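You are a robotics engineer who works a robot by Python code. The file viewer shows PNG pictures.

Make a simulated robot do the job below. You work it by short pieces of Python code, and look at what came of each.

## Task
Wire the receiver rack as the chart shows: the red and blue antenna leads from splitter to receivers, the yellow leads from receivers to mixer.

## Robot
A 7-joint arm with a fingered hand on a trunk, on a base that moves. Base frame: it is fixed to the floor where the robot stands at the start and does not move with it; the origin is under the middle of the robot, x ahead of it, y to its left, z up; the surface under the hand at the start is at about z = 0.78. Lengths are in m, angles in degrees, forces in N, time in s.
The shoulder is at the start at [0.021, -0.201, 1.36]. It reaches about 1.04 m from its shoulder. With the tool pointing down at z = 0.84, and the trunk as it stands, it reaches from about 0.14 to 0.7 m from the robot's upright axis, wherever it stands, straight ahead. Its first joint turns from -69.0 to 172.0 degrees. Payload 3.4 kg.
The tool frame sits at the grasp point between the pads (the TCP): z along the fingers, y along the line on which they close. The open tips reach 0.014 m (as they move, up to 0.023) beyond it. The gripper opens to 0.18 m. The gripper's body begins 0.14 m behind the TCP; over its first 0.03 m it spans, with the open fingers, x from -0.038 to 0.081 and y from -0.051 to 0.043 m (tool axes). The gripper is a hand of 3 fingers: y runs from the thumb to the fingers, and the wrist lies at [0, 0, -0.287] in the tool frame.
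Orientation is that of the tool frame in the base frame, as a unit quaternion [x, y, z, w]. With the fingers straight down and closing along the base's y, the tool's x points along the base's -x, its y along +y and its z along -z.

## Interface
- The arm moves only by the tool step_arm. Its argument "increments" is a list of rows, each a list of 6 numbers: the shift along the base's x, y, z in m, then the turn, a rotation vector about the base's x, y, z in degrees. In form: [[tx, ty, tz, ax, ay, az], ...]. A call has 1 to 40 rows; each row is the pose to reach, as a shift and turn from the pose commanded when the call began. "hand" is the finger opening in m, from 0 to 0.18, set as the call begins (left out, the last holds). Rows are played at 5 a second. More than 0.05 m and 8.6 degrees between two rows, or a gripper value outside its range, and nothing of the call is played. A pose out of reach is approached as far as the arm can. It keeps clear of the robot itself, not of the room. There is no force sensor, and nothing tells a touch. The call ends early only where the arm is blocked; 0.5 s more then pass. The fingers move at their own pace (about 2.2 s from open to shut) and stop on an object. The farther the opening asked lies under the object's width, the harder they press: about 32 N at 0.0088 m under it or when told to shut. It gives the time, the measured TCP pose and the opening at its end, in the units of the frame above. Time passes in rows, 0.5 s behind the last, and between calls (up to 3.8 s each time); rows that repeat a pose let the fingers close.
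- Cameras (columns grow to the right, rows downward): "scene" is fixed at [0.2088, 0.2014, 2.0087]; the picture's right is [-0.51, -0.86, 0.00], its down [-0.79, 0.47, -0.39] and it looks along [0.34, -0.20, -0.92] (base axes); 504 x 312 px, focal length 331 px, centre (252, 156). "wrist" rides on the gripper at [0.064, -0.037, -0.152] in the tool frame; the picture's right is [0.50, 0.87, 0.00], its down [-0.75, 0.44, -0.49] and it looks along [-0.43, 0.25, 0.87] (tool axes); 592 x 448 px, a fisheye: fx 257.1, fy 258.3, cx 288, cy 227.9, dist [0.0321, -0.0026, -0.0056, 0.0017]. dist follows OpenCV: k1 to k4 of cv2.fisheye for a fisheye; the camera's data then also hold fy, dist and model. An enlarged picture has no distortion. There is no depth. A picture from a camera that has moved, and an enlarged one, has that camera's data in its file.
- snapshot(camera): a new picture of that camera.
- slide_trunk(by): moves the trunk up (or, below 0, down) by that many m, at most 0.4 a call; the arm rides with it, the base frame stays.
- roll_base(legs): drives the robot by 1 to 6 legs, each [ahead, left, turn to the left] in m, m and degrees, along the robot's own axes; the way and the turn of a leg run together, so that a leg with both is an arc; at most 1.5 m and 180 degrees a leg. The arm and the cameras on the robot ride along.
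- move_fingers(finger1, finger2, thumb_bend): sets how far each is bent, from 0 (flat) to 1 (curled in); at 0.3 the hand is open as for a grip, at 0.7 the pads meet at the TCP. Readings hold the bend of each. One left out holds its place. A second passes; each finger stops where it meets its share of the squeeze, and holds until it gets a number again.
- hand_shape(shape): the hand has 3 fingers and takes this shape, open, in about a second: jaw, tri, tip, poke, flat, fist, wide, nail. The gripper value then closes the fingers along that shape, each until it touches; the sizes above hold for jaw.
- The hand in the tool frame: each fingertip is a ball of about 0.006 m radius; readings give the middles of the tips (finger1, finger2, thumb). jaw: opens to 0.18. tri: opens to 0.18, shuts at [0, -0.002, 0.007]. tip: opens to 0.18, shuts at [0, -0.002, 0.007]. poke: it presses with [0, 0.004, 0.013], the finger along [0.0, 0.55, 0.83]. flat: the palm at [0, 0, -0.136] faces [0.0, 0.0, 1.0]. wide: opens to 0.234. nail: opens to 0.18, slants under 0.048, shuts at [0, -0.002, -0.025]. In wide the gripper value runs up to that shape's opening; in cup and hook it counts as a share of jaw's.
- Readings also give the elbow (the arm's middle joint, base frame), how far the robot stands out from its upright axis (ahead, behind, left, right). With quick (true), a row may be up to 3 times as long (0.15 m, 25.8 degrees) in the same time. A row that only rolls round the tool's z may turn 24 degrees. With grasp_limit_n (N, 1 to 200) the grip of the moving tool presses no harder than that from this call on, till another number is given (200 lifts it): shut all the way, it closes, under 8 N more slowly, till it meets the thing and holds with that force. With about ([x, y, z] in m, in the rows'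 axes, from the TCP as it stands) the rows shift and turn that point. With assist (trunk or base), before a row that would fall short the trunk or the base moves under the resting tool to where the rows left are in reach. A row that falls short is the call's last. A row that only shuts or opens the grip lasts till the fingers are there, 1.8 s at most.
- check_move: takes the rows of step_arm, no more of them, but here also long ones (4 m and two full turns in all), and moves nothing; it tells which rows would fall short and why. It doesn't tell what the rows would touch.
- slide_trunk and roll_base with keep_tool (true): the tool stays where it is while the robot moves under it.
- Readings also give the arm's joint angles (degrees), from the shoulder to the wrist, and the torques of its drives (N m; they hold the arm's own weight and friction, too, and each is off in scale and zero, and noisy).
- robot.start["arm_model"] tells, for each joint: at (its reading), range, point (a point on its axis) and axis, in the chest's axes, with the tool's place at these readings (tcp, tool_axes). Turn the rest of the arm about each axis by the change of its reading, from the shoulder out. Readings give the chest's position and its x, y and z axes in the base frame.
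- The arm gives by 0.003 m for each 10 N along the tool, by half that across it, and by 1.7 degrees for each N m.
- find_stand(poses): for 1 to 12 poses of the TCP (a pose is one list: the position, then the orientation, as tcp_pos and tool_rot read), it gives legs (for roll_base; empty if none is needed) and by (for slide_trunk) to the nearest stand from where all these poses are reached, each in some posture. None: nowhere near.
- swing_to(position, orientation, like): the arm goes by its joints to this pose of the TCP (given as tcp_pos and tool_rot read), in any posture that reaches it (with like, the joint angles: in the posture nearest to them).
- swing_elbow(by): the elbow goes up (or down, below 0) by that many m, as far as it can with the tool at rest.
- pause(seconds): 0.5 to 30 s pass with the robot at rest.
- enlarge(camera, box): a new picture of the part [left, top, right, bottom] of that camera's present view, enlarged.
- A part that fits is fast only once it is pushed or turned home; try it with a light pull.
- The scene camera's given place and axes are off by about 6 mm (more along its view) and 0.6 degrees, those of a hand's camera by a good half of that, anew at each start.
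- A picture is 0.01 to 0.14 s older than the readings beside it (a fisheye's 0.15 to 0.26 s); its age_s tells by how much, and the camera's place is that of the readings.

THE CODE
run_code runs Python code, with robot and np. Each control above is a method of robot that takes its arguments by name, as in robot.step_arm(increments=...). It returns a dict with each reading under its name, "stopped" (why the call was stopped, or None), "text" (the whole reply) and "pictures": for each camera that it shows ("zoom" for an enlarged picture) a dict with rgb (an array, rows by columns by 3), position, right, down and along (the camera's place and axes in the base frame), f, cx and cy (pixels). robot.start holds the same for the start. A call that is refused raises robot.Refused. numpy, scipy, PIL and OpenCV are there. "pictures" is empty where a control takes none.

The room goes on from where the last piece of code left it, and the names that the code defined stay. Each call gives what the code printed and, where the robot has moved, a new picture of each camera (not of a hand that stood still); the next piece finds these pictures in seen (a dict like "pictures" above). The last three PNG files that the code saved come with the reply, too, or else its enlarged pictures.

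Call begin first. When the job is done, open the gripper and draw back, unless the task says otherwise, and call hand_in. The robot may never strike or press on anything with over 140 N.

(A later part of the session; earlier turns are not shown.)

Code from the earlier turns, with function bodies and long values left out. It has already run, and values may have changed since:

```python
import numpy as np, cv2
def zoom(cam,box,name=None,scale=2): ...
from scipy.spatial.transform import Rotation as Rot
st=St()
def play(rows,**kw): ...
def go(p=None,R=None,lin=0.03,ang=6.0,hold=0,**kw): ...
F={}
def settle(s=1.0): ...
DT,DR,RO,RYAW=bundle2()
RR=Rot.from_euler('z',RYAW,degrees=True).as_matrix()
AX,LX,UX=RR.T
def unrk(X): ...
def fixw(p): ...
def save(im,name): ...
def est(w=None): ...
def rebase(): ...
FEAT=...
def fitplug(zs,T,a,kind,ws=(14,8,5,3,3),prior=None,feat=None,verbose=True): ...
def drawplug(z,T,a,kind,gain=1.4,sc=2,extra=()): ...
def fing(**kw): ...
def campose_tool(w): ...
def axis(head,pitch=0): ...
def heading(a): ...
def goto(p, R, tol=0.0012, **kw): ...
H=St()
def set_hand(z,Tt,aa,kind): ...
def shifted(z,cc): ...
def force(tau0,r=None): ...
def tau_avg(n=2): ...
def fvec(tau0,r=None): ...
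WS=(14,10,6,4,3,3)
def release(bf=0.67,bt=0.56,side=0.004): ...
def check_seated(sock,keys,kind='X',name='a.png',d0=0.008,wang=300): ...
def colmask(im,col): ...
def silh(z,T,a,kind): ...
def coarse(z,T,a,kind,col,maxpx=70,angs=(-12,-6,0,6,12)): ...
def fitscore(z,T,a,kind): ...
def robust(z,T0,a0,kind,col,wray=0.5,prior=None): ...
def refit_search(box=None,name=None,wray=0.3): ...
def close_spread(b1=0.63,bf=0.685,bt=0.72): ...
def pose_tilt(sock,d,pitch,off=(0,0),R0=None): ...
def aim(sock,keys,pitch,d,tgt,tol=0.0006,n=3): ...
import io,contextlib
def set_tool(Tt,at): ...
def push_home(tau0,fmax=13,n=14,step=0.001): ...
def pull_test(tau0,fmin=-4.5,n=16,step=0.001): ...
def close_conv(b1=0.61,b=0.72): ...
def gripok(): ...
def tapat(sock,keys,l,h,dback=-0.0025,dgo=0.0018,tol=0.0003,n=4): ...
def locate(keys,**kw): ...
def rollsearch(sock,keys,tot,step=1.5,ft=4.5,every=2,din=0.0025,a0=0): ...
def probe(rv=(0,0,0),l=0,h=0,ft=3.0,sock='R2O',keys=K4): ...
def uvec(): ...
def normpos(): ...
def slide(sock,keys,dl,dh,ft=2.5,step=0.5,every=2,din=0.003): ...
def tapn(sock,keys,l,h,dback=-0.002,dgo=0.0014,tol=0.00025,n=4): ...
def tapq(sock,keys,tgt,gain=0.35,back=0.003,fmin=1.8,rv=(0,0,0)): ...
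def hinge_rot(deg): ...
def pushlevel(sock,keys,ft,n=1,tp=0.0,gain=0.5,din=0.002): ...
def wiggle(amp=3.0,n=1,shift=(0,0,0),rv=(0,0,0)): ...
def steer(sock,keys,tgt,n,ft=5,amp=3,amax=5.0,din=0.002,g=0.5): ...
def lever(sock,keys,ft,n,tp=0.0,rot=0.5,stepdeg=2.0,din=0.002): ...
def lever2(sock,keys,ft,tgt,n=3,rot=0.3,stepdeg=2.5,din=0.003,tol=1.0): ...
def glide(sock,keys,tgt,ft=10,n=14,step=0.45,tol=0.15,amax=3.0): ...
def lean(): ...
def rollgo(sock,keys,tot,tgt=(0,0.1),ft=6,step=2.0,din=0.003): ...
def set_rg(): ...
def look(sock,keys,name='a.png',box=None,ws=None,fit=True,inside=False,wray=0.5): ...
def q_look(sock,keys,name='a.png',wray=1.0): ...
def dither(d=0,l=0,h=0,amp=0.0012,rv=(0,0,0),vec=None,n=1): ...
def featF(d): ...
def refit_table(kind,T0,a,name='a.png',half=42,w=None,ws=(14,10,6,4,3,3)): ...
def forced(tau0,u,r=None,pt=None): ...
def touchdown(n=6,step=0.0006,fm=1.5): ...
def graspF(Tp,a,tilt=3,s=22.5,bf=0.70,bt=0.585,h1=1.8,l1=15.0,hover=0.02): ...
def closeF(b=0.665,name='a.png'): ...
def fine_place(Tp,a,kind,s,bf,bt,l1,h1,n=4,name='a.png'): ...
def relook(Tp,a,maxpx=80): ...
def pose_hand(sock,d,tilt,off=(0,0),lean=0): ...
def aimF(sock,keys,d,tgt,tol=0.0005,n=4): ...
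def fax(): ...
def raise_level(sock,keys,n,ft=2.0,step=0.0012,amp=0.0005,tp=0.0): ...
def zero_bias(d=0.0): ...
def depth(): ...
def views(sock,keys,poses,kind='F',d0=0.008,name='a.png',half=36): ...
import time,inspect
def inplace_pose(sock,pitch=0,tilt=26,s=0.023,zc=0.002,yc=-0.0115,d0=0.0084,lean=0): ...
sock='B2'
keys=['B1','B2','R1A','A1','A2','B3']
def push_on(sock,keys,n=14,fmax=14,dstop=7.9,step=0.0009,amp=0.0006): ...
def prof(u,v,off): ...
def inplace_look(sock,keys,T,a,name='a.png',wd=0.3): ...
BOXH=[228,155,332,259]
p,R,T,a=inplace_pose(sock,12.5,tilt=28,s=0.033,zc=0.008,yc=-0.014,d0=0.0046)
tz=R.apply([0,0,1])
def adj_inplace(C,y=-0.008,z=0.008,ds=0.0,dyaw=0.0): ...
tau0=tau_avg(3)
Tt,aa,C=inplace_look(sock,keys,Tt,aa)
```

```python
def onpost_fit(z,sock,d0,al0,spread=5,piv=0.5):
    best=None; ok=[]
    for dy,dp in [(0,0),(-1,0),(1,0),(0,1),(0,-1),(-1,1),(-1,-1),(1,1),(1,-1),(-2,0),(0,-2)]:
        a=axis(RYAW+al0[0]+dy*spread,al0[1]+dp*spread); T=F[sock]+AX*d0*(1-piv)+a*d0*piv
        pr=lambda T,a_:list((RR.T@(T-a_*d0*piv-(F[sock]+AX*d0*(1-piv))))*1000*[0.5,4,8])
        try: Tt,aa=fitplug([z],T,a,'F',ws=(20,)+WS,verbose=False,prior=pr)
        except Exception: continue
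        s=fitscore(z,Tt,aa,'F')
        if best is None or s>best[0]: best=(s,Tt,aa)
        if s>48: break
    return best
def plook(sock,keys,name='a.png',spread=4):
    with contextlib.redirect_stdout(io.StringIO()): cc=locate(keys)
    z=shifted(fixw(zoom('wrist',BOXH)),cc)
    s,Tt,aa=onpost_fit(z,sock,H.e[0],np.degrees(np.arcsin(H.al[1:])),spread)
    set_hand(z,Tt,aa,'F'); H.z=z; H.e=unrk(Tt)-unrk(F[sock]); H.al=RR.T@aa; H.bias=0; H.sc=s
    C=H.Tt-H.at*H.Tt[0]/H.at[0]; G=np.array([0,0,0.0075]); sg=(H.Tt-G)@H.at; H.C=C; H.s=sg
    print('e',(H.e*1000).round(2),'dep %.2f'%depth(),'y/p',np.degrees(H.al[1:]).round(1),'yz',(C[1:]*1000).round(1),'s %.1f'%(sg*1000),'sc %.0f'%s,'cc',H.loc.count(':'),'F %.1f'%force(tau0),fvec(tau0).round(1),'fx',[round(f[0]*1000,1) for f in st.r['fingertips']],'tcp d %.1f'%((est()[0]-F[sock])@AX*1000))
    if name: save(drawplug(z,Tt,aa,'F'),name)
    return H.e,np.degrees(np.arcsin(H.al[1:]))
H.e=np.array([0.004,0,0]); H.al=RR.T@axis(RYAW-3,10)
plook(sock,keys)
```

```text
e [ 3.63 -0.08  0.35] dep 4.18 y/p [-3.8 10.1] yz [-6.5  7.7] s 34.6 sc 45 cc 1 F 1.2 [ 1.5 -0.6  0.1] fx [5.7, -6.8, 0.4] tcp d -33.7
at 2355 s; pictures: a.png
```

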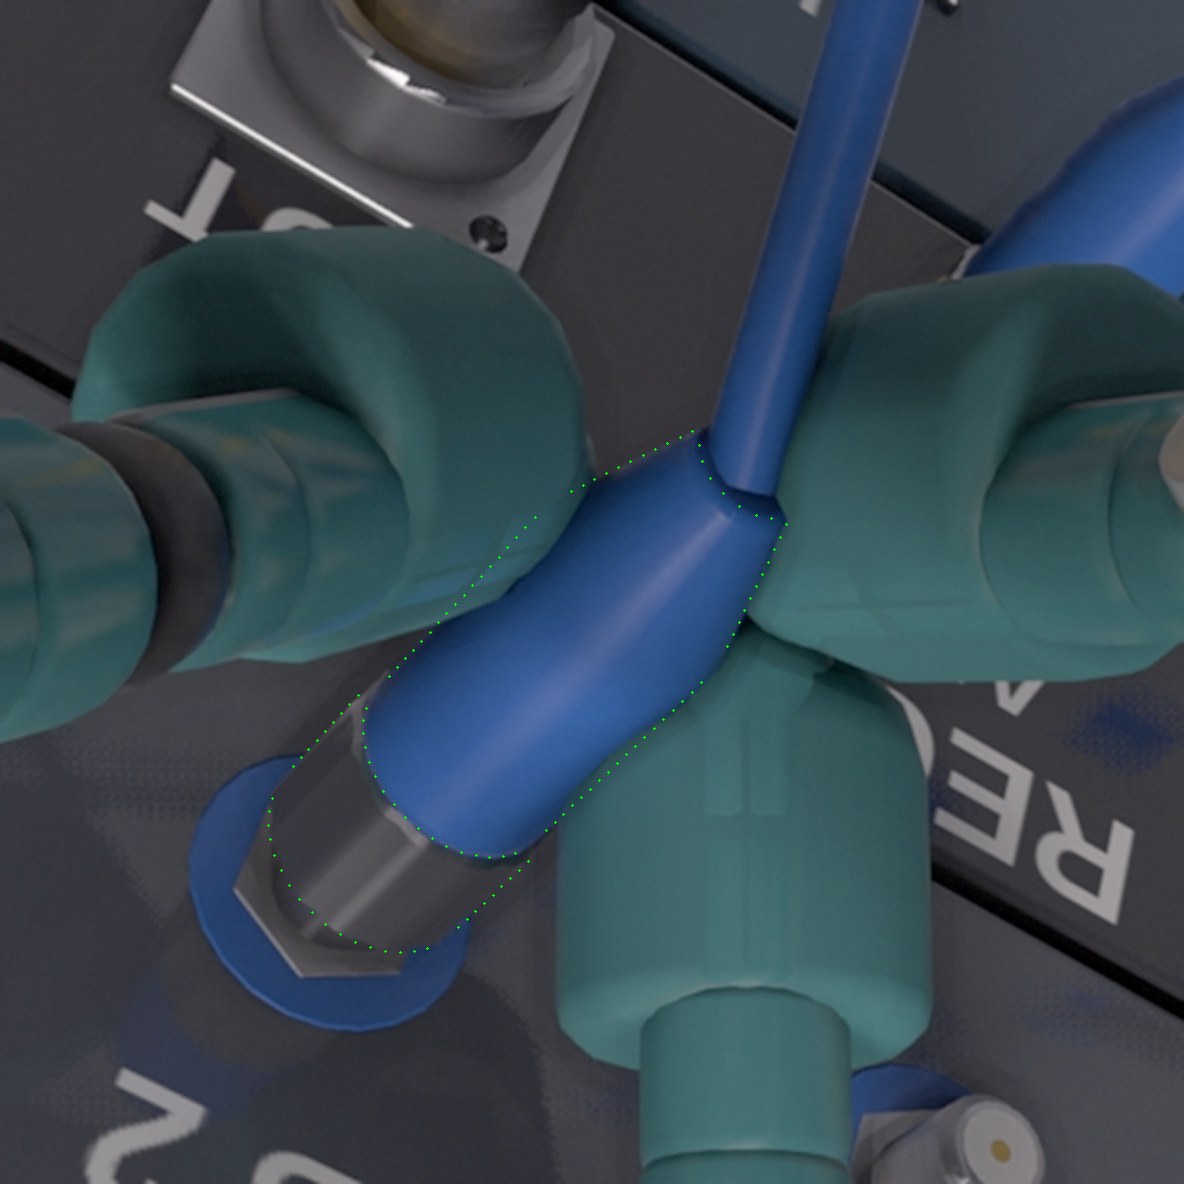

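```python
def push2(sock,keys,n=16,fmax=15,dstop=8.0,step=0.0008,amp=0.0004,L=0.022):
    for i in range(n):
        al=np.degrees(np.arcsin(H.al[1:])); f=fax()
        dd=step if abs(al).max()<3 else float(np.clip((3.5-f)/2500,-0.0003,step))
        dither(d=dd,l=float(np.clip(np.radians(al[0])*L,-0.0009,0.0009)),h=float(np.clip(np.radians(al[1])*L,-0.0012,0.0012)),amp=amp)
        e,al=plook(sock,keys)
        if depth()>dstop: return 1
        if fax()>fmax or H.sc<25 or abs(al[0])>8 or abs(e[1])>0.0015 or not 0.003<H.C[2]<0.0125 or (est()[0]-F[sock])@AX>-0.0205: return -1
    return 0
print(push2(sock,keys))
```

```text
e [ 3.82 -0.3   0.28] dep 4.25 y/p [-1.5  9.5] yz [-6.7  8.2] s 34.3 sc 38 cc 1 F 3.1 [ 3.9 -0.9 -0.3] fx [7.4, -5.1, 0.4] tcp d -34.1
e [ 4.22 -0.11  0.18] dep 4.49 y/p [-3.6  5.5] yz [-4.3  7.4] s 34.5 sc 38 cc 2 F 2.3 [ 3.7 -0.4 -1.2] fx [5.6, -7.0, -1.1] tcp d -33.7
e [ 5.94 -0.23  0.3 ] dep 6.39 y/p [-4.6  8.6] yz [-3.3 10.3] s 36.0 sc 41 cc 2 F 2.8 [ 4.9 -1.3 -1.5] fx [5.7, -7.0, -1.1] tcp d -33.4
e [ 6.03 -0.24  0.29] dep 6.46 y/p [-3.   6.1] yz [-3.4 10. ] s 35.8 sc 41 cc 2 F 3.0 [ 4.  -1.5 -0.1] fx [5.7, -7.0, -1.1] tcp d -33.6
e [ 8.05 -0.33  0.33] dep 8.55 y/p [0.2 6.7] yz [-3.5 11.8] s 37.8 sc 35 cc 2 F 1.8 [ 2.4 -0.5 -0.3] fx [5.9, -5.9, 0.4] tcp d -34.0
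1
at 2365 s; pictures: scene, wrist, a.png
```

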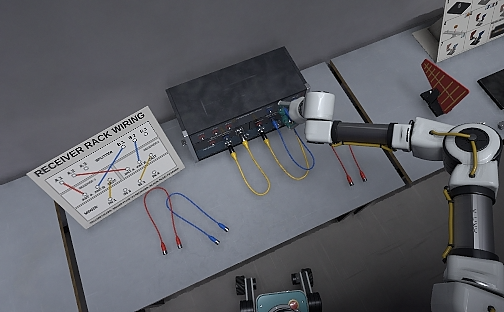

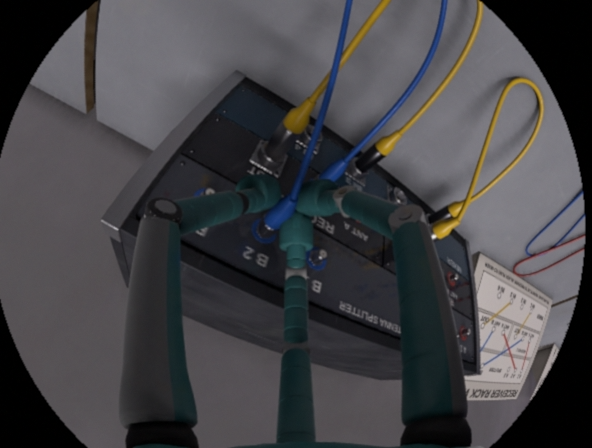

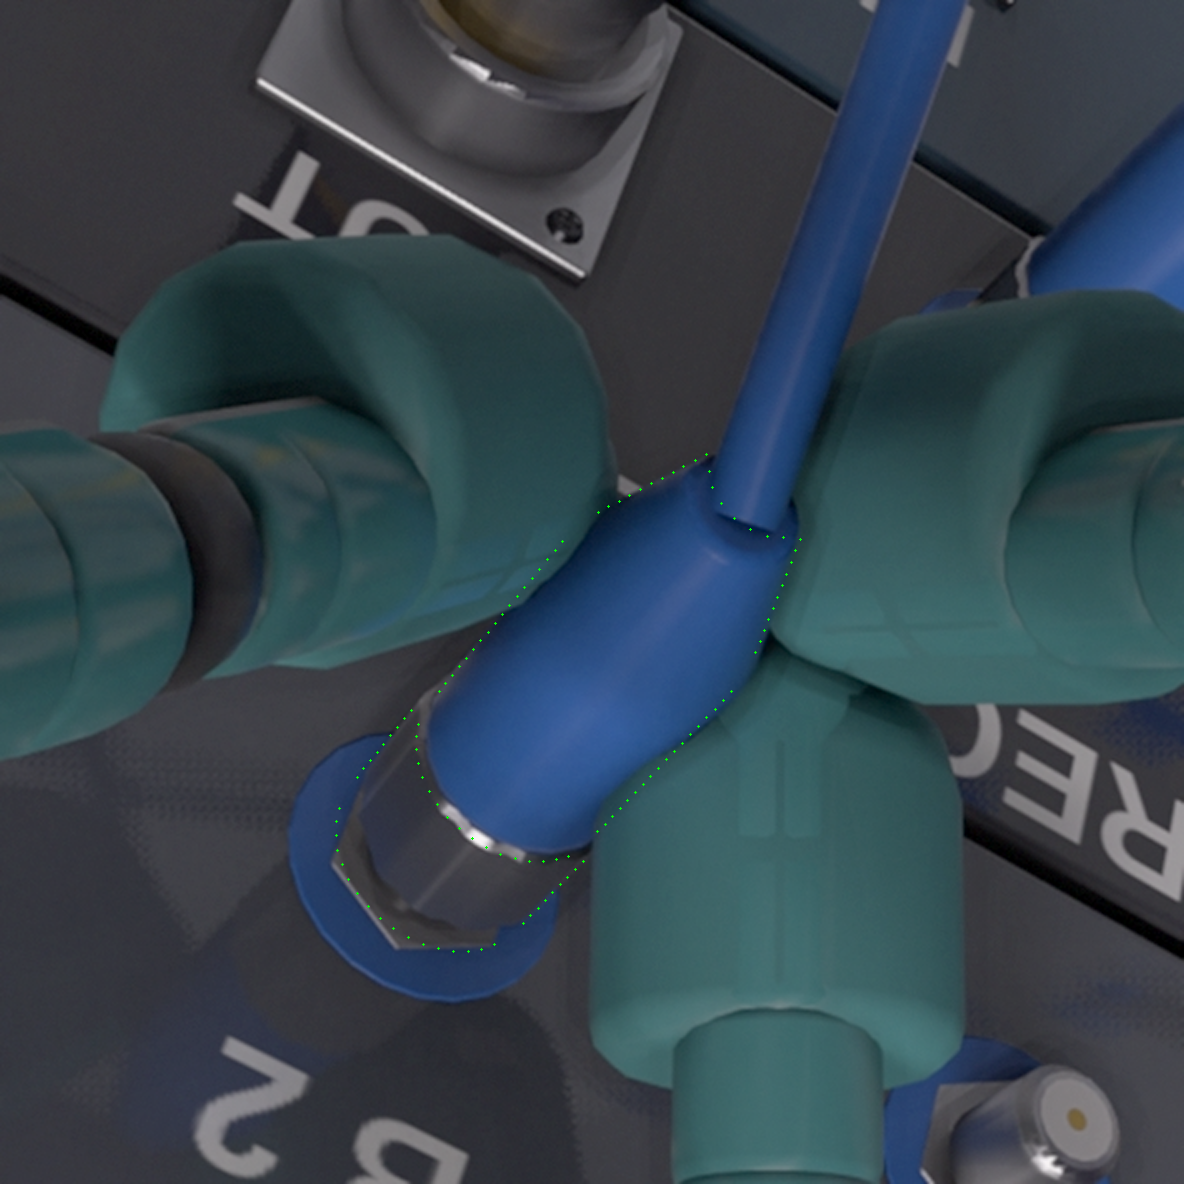

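```python
print(FEAT['F'],WS)
z=H.z
for d0 in [0.003,0.004,0.005,0.006,0.007,0.008]:
    a=axis(RYAW,-1+(d0-0.0045)*2200); T=F[sock]+AX*d0
    pr=lambda T,a_:list((RR.T@(T-a_*d0*0.5-(F[sock]+AX*d0*0.5)))*1000*[20,4,8])
    Tt,aa=fitplug([z],T,a,'F',ws=(20,)+WS,verbose=False,prior=pr)
    print(d0,((unrk(Tt)-unrk(F[sock]))*1000).round(2),np.degrees((RR.T@aa)[1:]).round(1),round(fitscore(z,Tt,aa,'F'),1))
    if d0==0.005: save(drawplug(z,Tt,aa,'F'),'a.png')
```

```text
[('line', 1.5, np.float64(10.22527509946001), np.float64(7.748693600248762), np.float64(7.748693600248762), 9), ('line', np.float64(13.22527509946001), np.float64(30.68070830887618), np.float64(7.097298632456244), np.float64(7.097298632456244), 18), ('line', np.float64(32.88070830887618), np.float64(42.48227847437385), np.float64(6.740860346311137), np.float64(3.8888876679011473), 11), ('arc', 0.2, np.float64(7.648693600248762)), ('arc', np.float64(11.72527509946001), np.float64(7.097298632456244)), ('arc', np.float64(43.68227847437385), np.float64(3.38244938175604), array([-60., -40., -20.,   0.,  20.,  40.,  60.]))] (14, 10, 6, 4, 3, 3)
0.003 [ 3.03 -0.36  0.21] [ 3.1 -1.7] 31.0
0.004 [ 4.   -0.24 -0.01] [ 2.9 -0.9] 42.4
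0.005 [ 5.01 -0.31  0.13] [1.6 1.8] 36.8
0.006 [ 5.98 -0.3   0.09] [0.7 4. ] 33.1
0.007 [ 7.   -0.2   0.28] [1.6 3.7] 31.5
0.008 [ 7.97 -0.36  0.44] [0.  6.8] 31.8
at 2365 s; pictures: a.png
```

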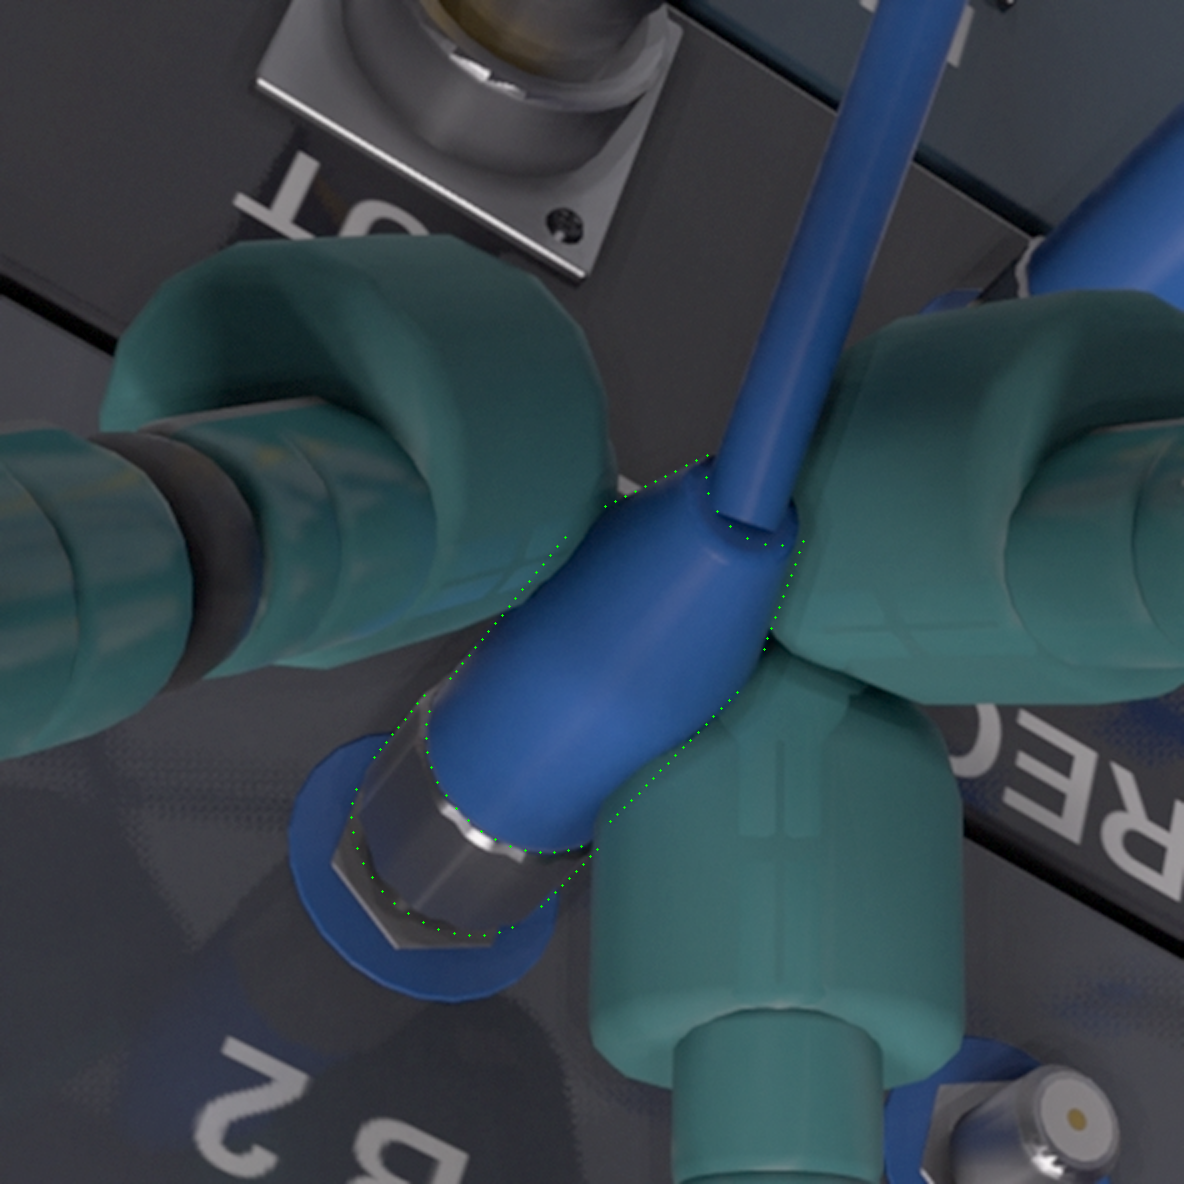

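```python
def onpost_fit(z,sock,d0,al0,spread=4,piv=0.5):
    p,R=campose_tool(z); G=p+R.apply(H.G); out=[]
    for d in np.clip(d0+np.array([0,0.0008,-0.0008,0.0016,0.0024,0.0032]),0.001,0.0092):
        Pv=F[sock]+AX*d*0.5; a=(Pv-G)/np.linalg.norm(Pv-G); T=Pv+a*d*0.5
        pr=lambda T,a_:list((RR.T@(T-a_*d*0.5-Pv))*1000*[20,4,8])
        for ws in [(6,4,3),(14,8,5,3)]:
            try: Tt,aa=fitplug([z],T,a,'F',ws=ws,verbose=False,prior=pr)
            except Exception: continue
            out.append((fitscore(z,Tt,aa,'F'),Tt,aa,d))
    s,Tt,aa,d=max(out,key=lambda o:o[0]); Pv=F[sock]+AX*d*0.5
    Tt,aa=fitplug([z],Tt,aa,'F',ws=(3,3),verbose=False,prior=lambda T,a_:list((RR.T@(T-a_*d*0.5-Pv))*1000*[1,4,8]))
    H.G=R.inv().apply(Tt-aa*0.033-p)
    return fitscore(z,Tt,aa,'F'),Tt,aa
a=axis(RYAW+2.9,-0.9); p,R=campose_tool(z); H.G=R.inv().apply(F[sock]+AX*0.004-a*0.033-p); H.e=np.array([0.004,0,0])
t0=time.time(); plook(sock,keys); print(time.time()-t0)
print(push2(sock,keys,n=6))
```

```text
e [ 4.08 -0.23 -0.04] dep 4.02 y/p [ 2.9 -0.8] yz [-4.9  6.9] s 33.8 sc 43 cc 2 F 1.8 [ 2.4 -0.5 -0.3] fx [5.9, -5.9, 0.4] tcp d -34.0
21.77241325378418
e [ 4.44 -0.09 -0.1 ] dep 4.29 y/p [ 3.2 -2. ] yz [-6.2  6.6] s 33.4 sc 44 cc 2 F 3.1 [ 4.6 -0.6 -1.2] fx [6.0, -6.2, -0.2] tcp d -33.7
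e [ 4.56 -0.03 -0.05] dep 4.49 y/p [ 1.5 -1.3] yz [-6.2  6.3] s 33.3 sc 41 cc 2 F 3.0 [ 4.9 -0.8 -1.7] fx [6.1, -6.2, -0.2] tcp d -32.6
e [ 4.59 -0.06 -0.01] dep 4.58 y/p [ 0.2 -0.3] yz [-6.2  6.4] s 33.2 sc 40 cc 2 F 4.7 [ 5.8 -0.2 -1.1] fx [6.1, -6.3, -0.2] tcp d -32.6
e [ 4.72 -0.08  0.05] dep 4.80 y/p [-0.8  1.2] yz [-6.1  6.4] s 33.2 sc 40 cc 2 F 4.3 [ 5.8 -0.5 -1.5] fx [6.1, -6.3, -0.2] tcp d -31.9
e [ 4.82 -0.06  0.03] dep 4.87 y/p [0.3 0.6] yz [-6.2  6.6] s 32.8 sc 45 cc 2 F 6.3 [ 7.3 -0.4 -0.9] fx [6.1, -6.3, -0.2] tcp d -31.7
e [ 5.26 -0.01 -0.07] dep 5.16 y/p [-1.1 -1.3] yz [-5.6  6. ] s 31.9 sc 39 cc 2 F 4.8 [ 5.4 -0.2 -0.5] fx [6.4, -6.5, -0.2] tcp d -30.6
0
at 2376 s; pictures: scene, wrist, a.png
```

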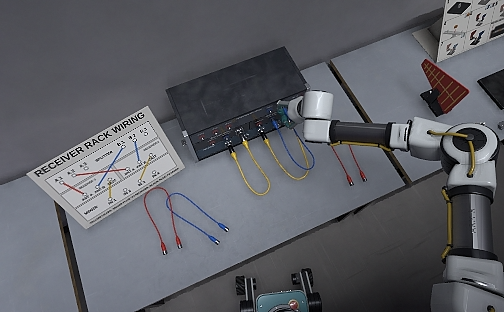

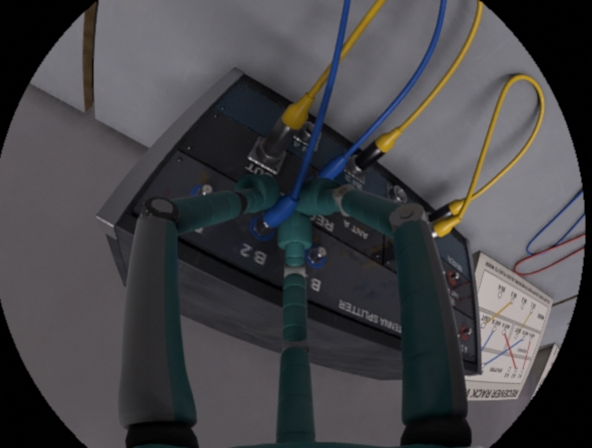

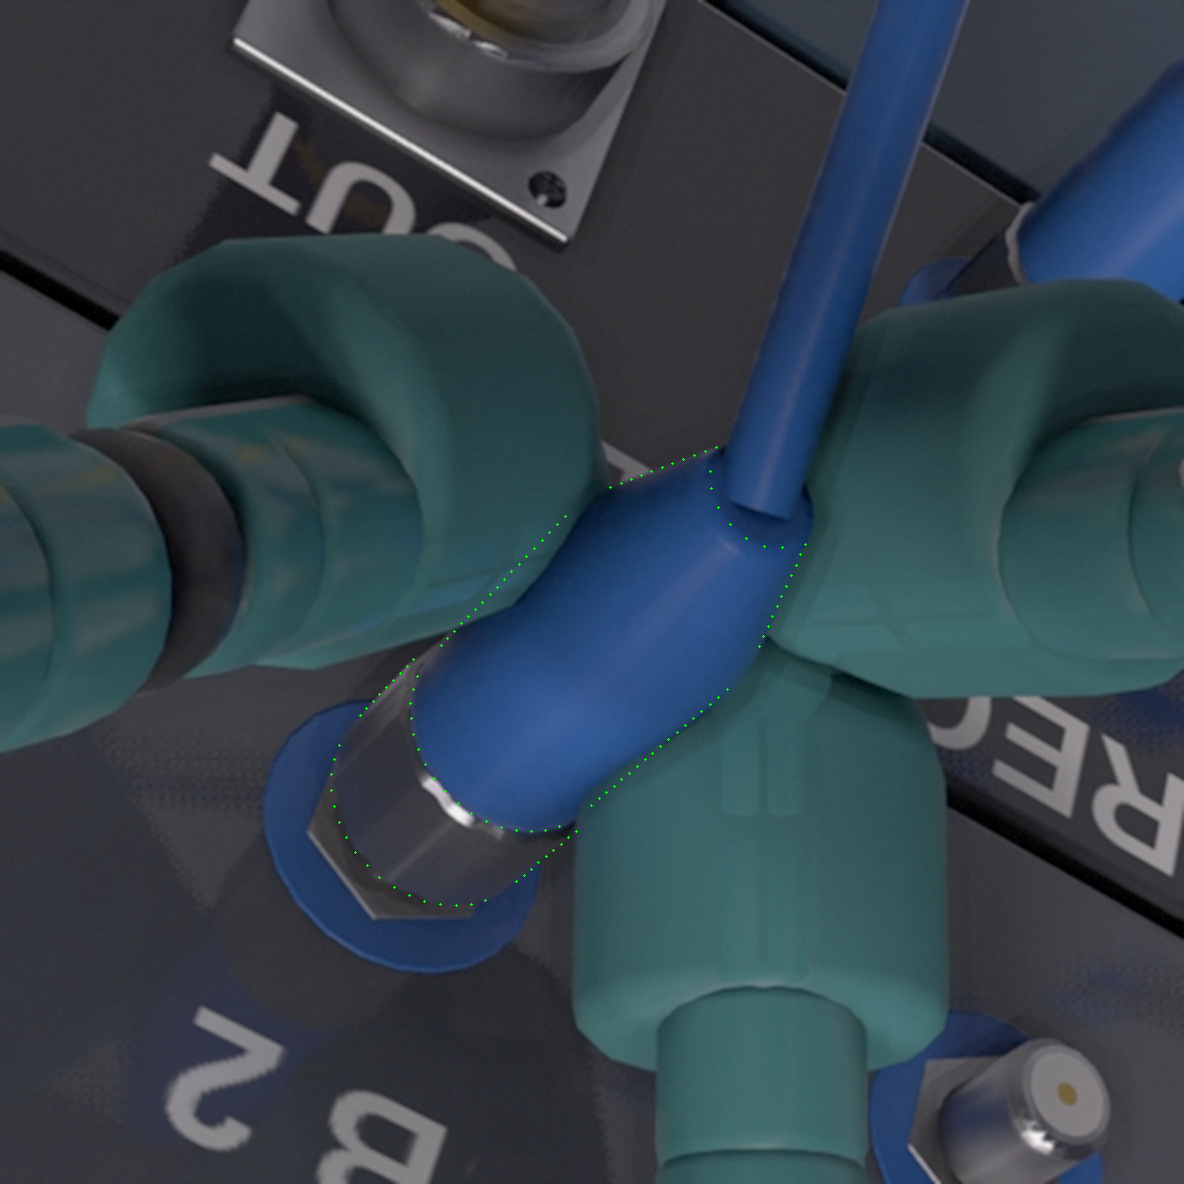

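```python
def onpost_fit(z,sock,d0,al0,spread=4,piv=0.5):
    p,R=campose_tool(z); G=p+R.apply(H.G); out=[]
    dh=(G-F[sock])@AX+0.033
    ds=sorted(set(np.round(np.clip([d0,dh,0.5*(d0+dh)],0.001,0.0092)/0.0006).astype(int)))
    for d in np.array(ds)*0.0006:
        Pv=F[sock]+AX*d*0.5; a=(Pv-G)/np.linalg.norm(Pv-G); T=Pv+a*d*0.5
        pr=lambda T,a_:list((RR.T@(T-a_*d*0.5-Pv))*1000*[20,4,8])
        Tt,aa=fitplug([z],T,a,'F',ws=(10,5,3),verbose=False,prior=pr)
        out.append((fitscore(z,Tt,aa,'F'),Tt,aa,d))
    s,Tt,aa,d=max(out,key=lambda o:o[0]); Pv=F[sock]+AX*d*0.5
    Tt,aa=fitplug([z],Tt,aa,'F',ws=(5,3),verbose=False,prior=lambda T,a_:list((RR.T@(T-a_*d*0.5-Pv))*1000*[1,4,8]))
    H.G=R.inv().apply(Tt-aa*0.033-p)
    return fitscore(z,Tt,aa,'F'),Tt,aa
def push3(sock,keys,n=8,fmax=15,dstop=8.0,step=0.0009,amp=4,L=0.018):
    for i in range(n):
        al=np.degrees(np.arcsin(H.al[1:]))
        wiggle(amp,1,(step,float(np.clip(np.radians(al[0])*L,-0.0007,0.0007)),float(np.clip(np.radians(al[1])*L,-0.0007,0.0007))))
        e,al=plook(sock,keys)
        if depth()>dstop: return 1
        if fax()>fmax or H.sc<25 or abs(al).max()>7 or abs(e[1])>0.0015 or not 0.003<H.C[2]<0.0125 or (est()[0]-F[sock])@AX>-0.0205: return -1
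    return 0
t0=time.time(); print(push3(sock,keys,n=6),time.time()-t0)
```

```text
e [ 5.45  0.   -0.11] dep 5.30 y/p [-2.3 -1.8] yz [-5.6  5.5] s 31.7 sc 44 cc 2 F 5.6 [ 6.7 -0.8 -0.8] fx [6.4, -6.5, -0.2] tcp d -29.8
e [ 7.75 -0.16 -0.09] dep 7.61 y/p [ 0.6 -1.2] yz [-5.7  4.6] s 30.3 sc 35 cc 2 F 1.7 [ 1.9 -1.9  0.9] fx [6.3, -4.6, -0.1] tcp d -27.6
e [ 8.05  0.03 -0.22] dep 7.74 y/p [ 1.1 -3.3] yz [-5.7  3.3] s 29.4 sc 36 cc 2 F 1.4 [ 2.3 -0.1 -1. ] fx [6.3, -4.1, -0.2] tcp d -26.8
e [ 8.32 -0.27  0.33] dep 8.81 y/p [-0.  5.] yz [-5.5  7.5] s 29.6 sc 23 cc 2 F -0.4 [-0.1 -0.1 -0.3] fx [6.7, -6.2, 0.0] tcp d -26.0
1 102.03624367713928
at 2388 s; pictures: scene, wrist, a.png
```

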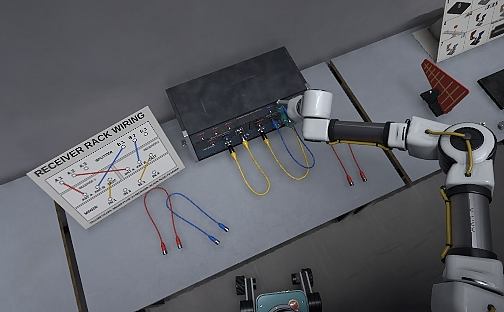

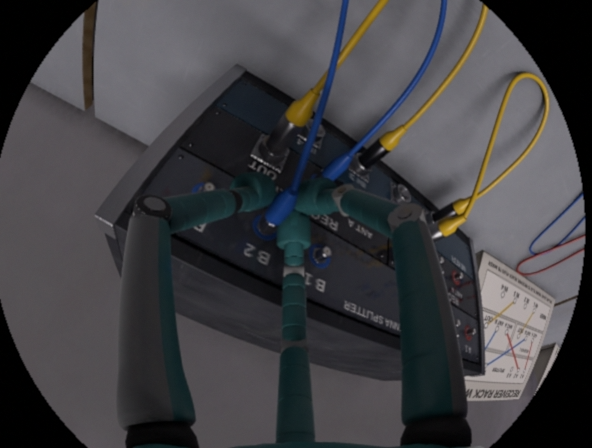

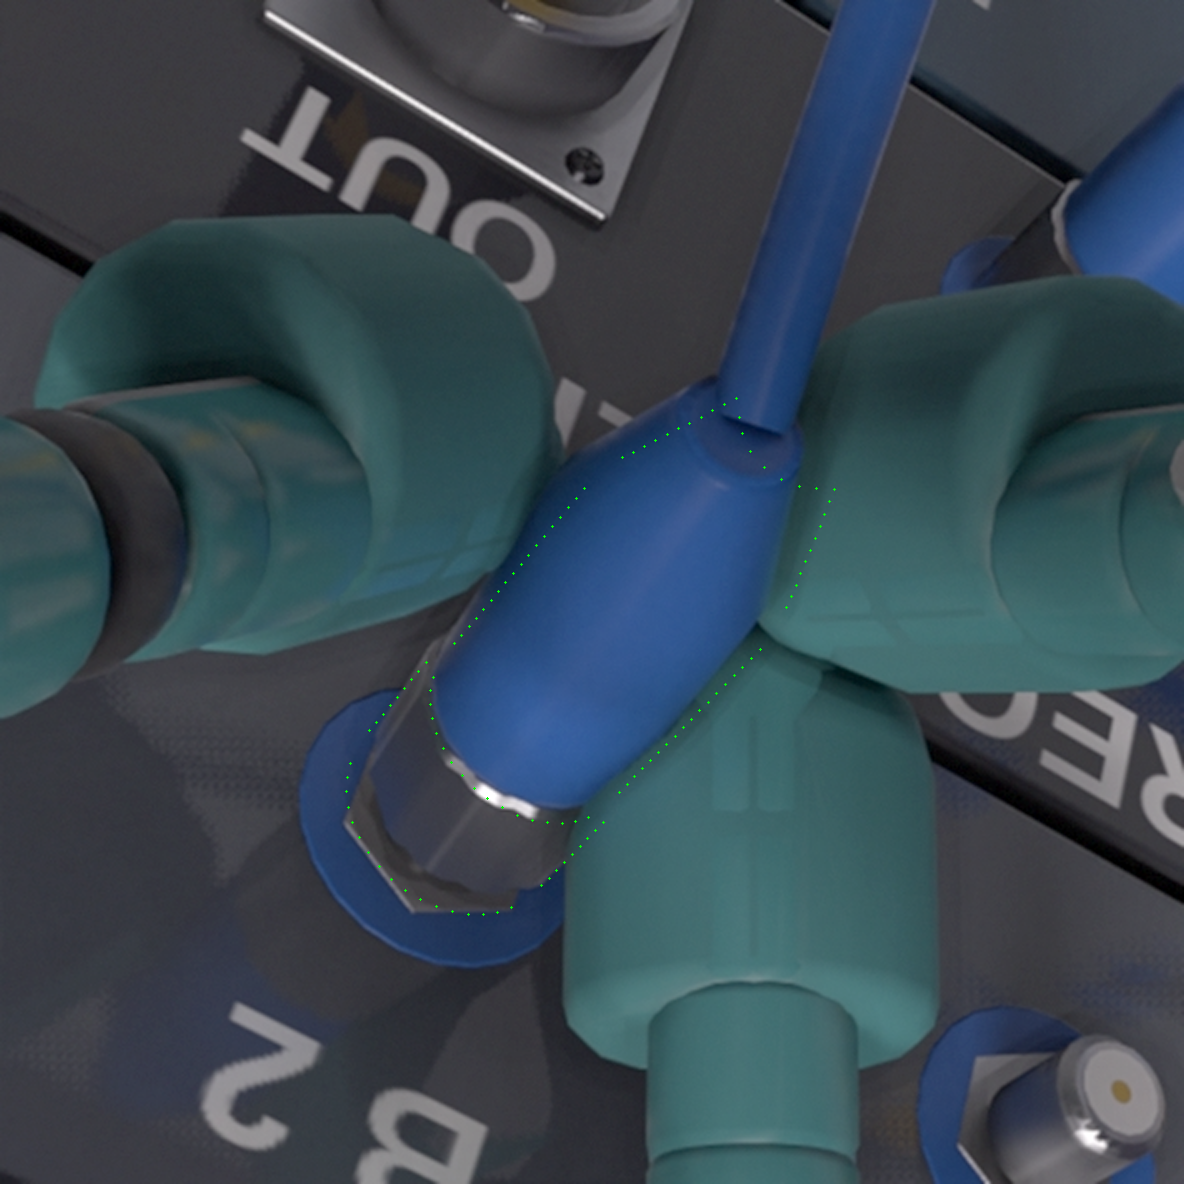

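```python
print(st.r['bend'], st.r['fingertips'], st.r['finger_gap'])
z=H.z; best=[]
for d0,y0,p0 in [(0.002,4,-4),(0.003,4,-2),(0.004,4,0)]:
    a=axis(RYAW+y0,p0); T=F[sock]+AX*d0
    pr=lambda T,a_:list((RR.T@(T-a_*d0*0.5-(F[sock]+AX*d0*0.5)))*1000*[1,4,8])
    Tt,aa=fitplug([z],T,a,'F',ws=(20,10,5,3),verbose=False,prior=pr); s=fitscore(z,Tt,aa,'F'); best.append((s,Tt,aa))
    print(d0,((unrk(Tt)-unrk(F[sock]))*1000).round(2),np.degrees((RR.T@aa)[1:]).round(1),round(s,1))
s,Tt,aa=max(best,key=lambda o:o[0]); save(drawplug(z,Tt,aa,'F'),'a.png'); set_hand(z,Tt,aa,'F'); print(H.Tt,H.at,H.Tt-H.at*H.Tt[0]/H.at[0])
```

```text
[0.7, 0.7, 0.65] [[0.0067, 0.0023, 0.0071], [-0.0062, 0.0037, 0.0084], [0.0, -0.0187, 0.0079]] 0.0079
0.002 [ 4.41 -0.08  0.03] [ 5.6 -1.7] 39.4
0.003 [ 4.5  -0.06 -0.  ] [ 5.6 -1.6] 40.5
0.004 [ 4.61 -0.05 -0.04] [ 5.6 -1.5] 41.7
[-0.0235 -0.0066  0.0176] [-0.8691  0.0458  0.4926] [ 0.     -0.0079  0.0043]
at 2388 s; pictures: a.png
```

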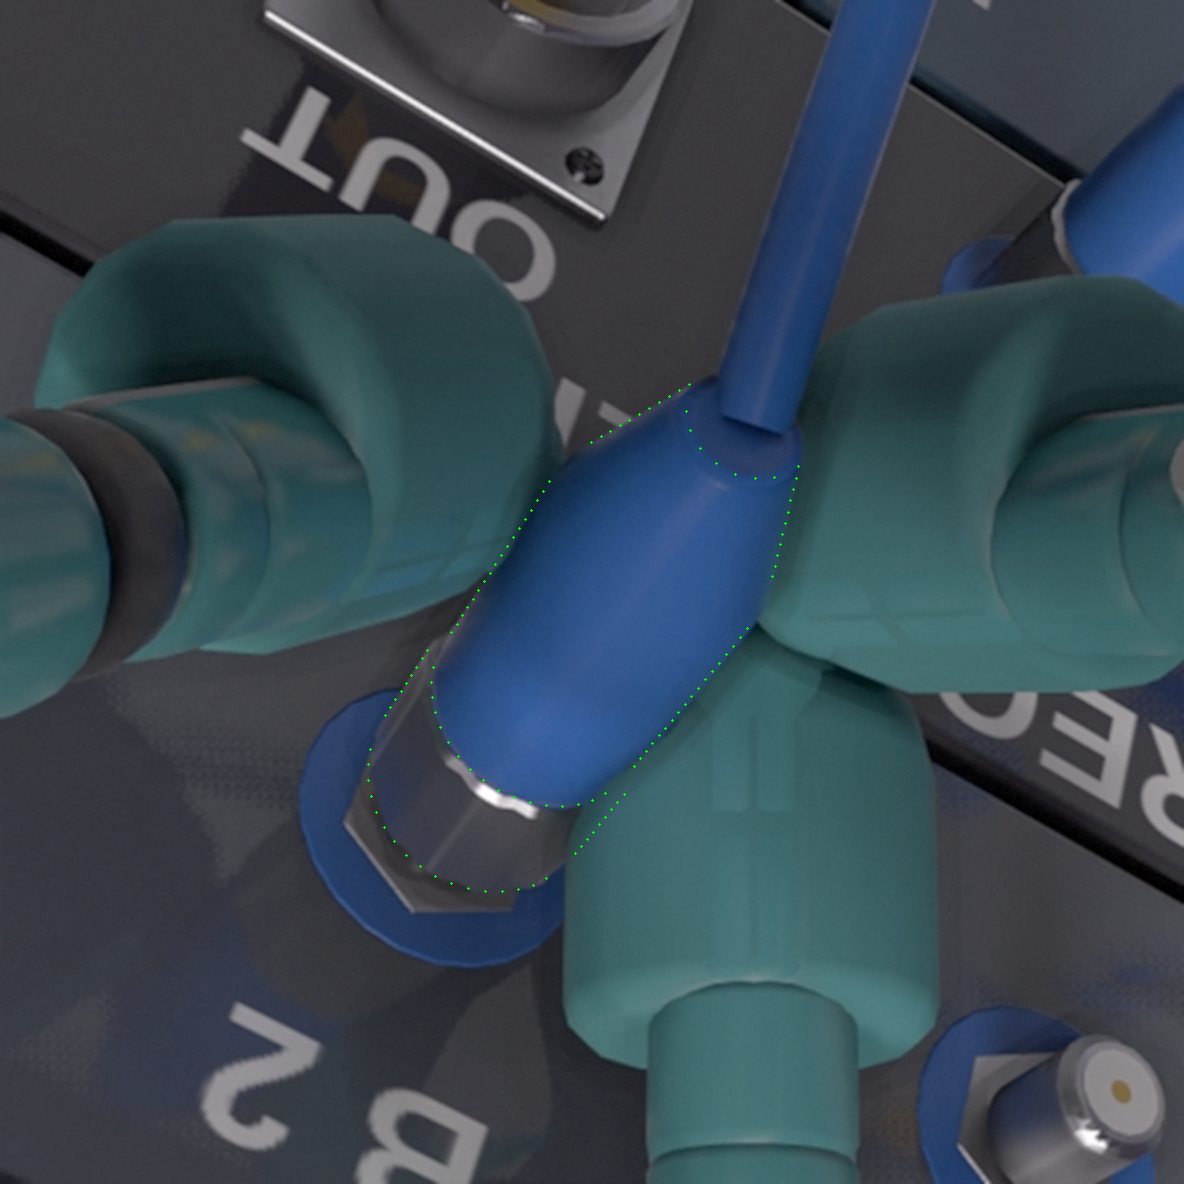

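```python
fing(thumb_bend=0.585)
tz=st.R.apply([0,0,1]); ty=st.R.apply([0,1,0]); pb=st.p.copy()
go(st.p+ty*0.005,lin=0.003); go(st.p-tz*0.03,lin=0.008)
r=play([(st.p,st.R)],grasp_limit_n=18); settle(0.5); print(st.r['shape'],st.r['bend'],st.r['fingertips'])
print(r['text'][:200])
p,R,T,a=inplace_pose(sock,-1.5,tilt=28,s=0.030,zc=0.008,yc=-0.014,d0=0.0046)
tz=R.apply([0,0,1]); go(p-tz*0.03,R,lin=0.01); goto(p-tz*0.003,R,lin=0.006); rebase()
a=axis(RYAW+5,-1.5); Tt,aa,C=inplace_look(sock,keys,T,a); print(st.r['fingertips'])
```

```text
bend [0.7, 0.7, 0.58] gap 0.0232 tips [[6.3, 4.1, 6.6], [-6.4, 4.1, 7.7], [0.1, -34.3, 7.1]]
fingers [0.7, 0.7, 0.58] [[0.0059, 0.0026, 0.007], [-0.0061, 0.0027, 0.0081], [0.0004, -0.0333, 0.0069]]
clock: 2391.9
tcp_pos: [0.6573, -0.1983, 0.9919]
tool_rot: [0.03, 0.969, -0.008, 0.243]
finger_gap: 0.0218
shape: fingers
bend: [0.7, 0.7, 0.58]
fingertips: [[0.0059, 0.0026, 0.007], [-0.0061, 0.0027,
  e [ 2.73 -0.3   0.36] y/p [15.6  7.1] axis at tool x=0: y,z [-20.7  17.9] s 25.5 sc 70 cc 1
[[0.0059, 0.0026, 0.007], [-0.0061, 0.0027, 0.0081], [0.0004, -0.0333, 0.0069]]
at 2396 s; pictures: scene, wrist, a.png
```

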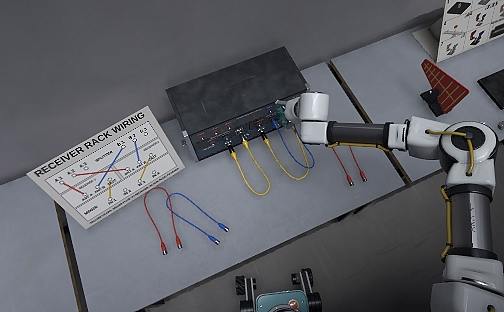

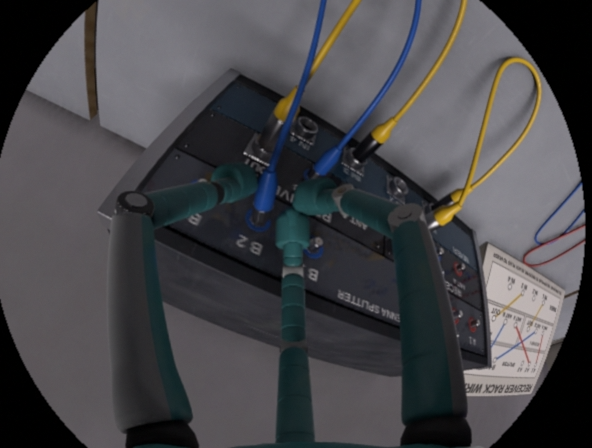

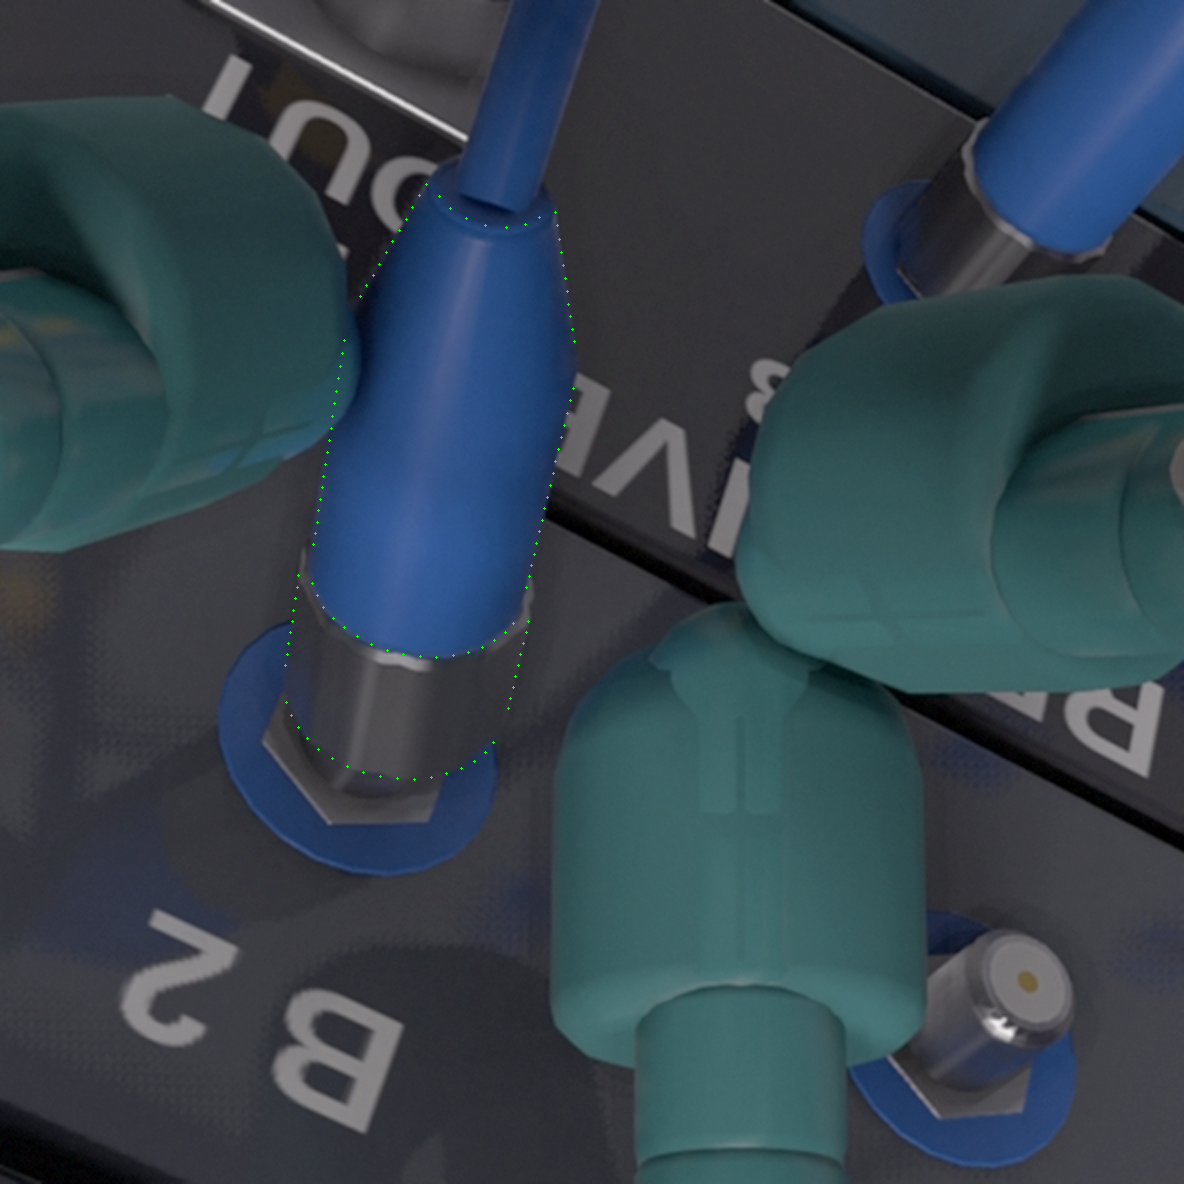

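```python
def adj2(y=-0.008,z=0.008,s=0.029,yaw=None,lin=0.002,only=None):
    # move hand so that the plug point s lies at tool (0,y,z); optional new hand yaw (rel. rack)
    Tw=st.p+st.R.apply(H.Tt); aw=st.R.apply(H.at); R=st.R
    if yaw is not None: R=Rot.from_euler('z',RYAW+yaw-heading(R.apply([-1,0,0])),degrees=True)*R
    goto(Tw-aw*s-R.apply([0,y,z]),R,lin=lin,ang=2)
adj2(y=-0.0135,z=0.018,s=0.027,yaw=12); Tt,aa,C=inplace_look(sock,keys,Tt,aa,None)
adj2(y=-0.0125,z=0.0085,s=0.029,yaw=12); Tt,aa,C=inplace_look(sock,keys,Tt,aa)
```

```text
e [ 2.96 -0.28  0.3 ] y/p [15.2  7. ] axis at tool x=0: y,z [-13.   18.1] s 29.0 sc 79 cc 2
  e [ 2.78 -0.09  0.2 ] y/p [15.2  6.7] axis at tool x=0: y,z [-11.6   8.5] s 28.7 sc 78 cc 1
at 2400 s; pictures: scene, wrist, a.png
```

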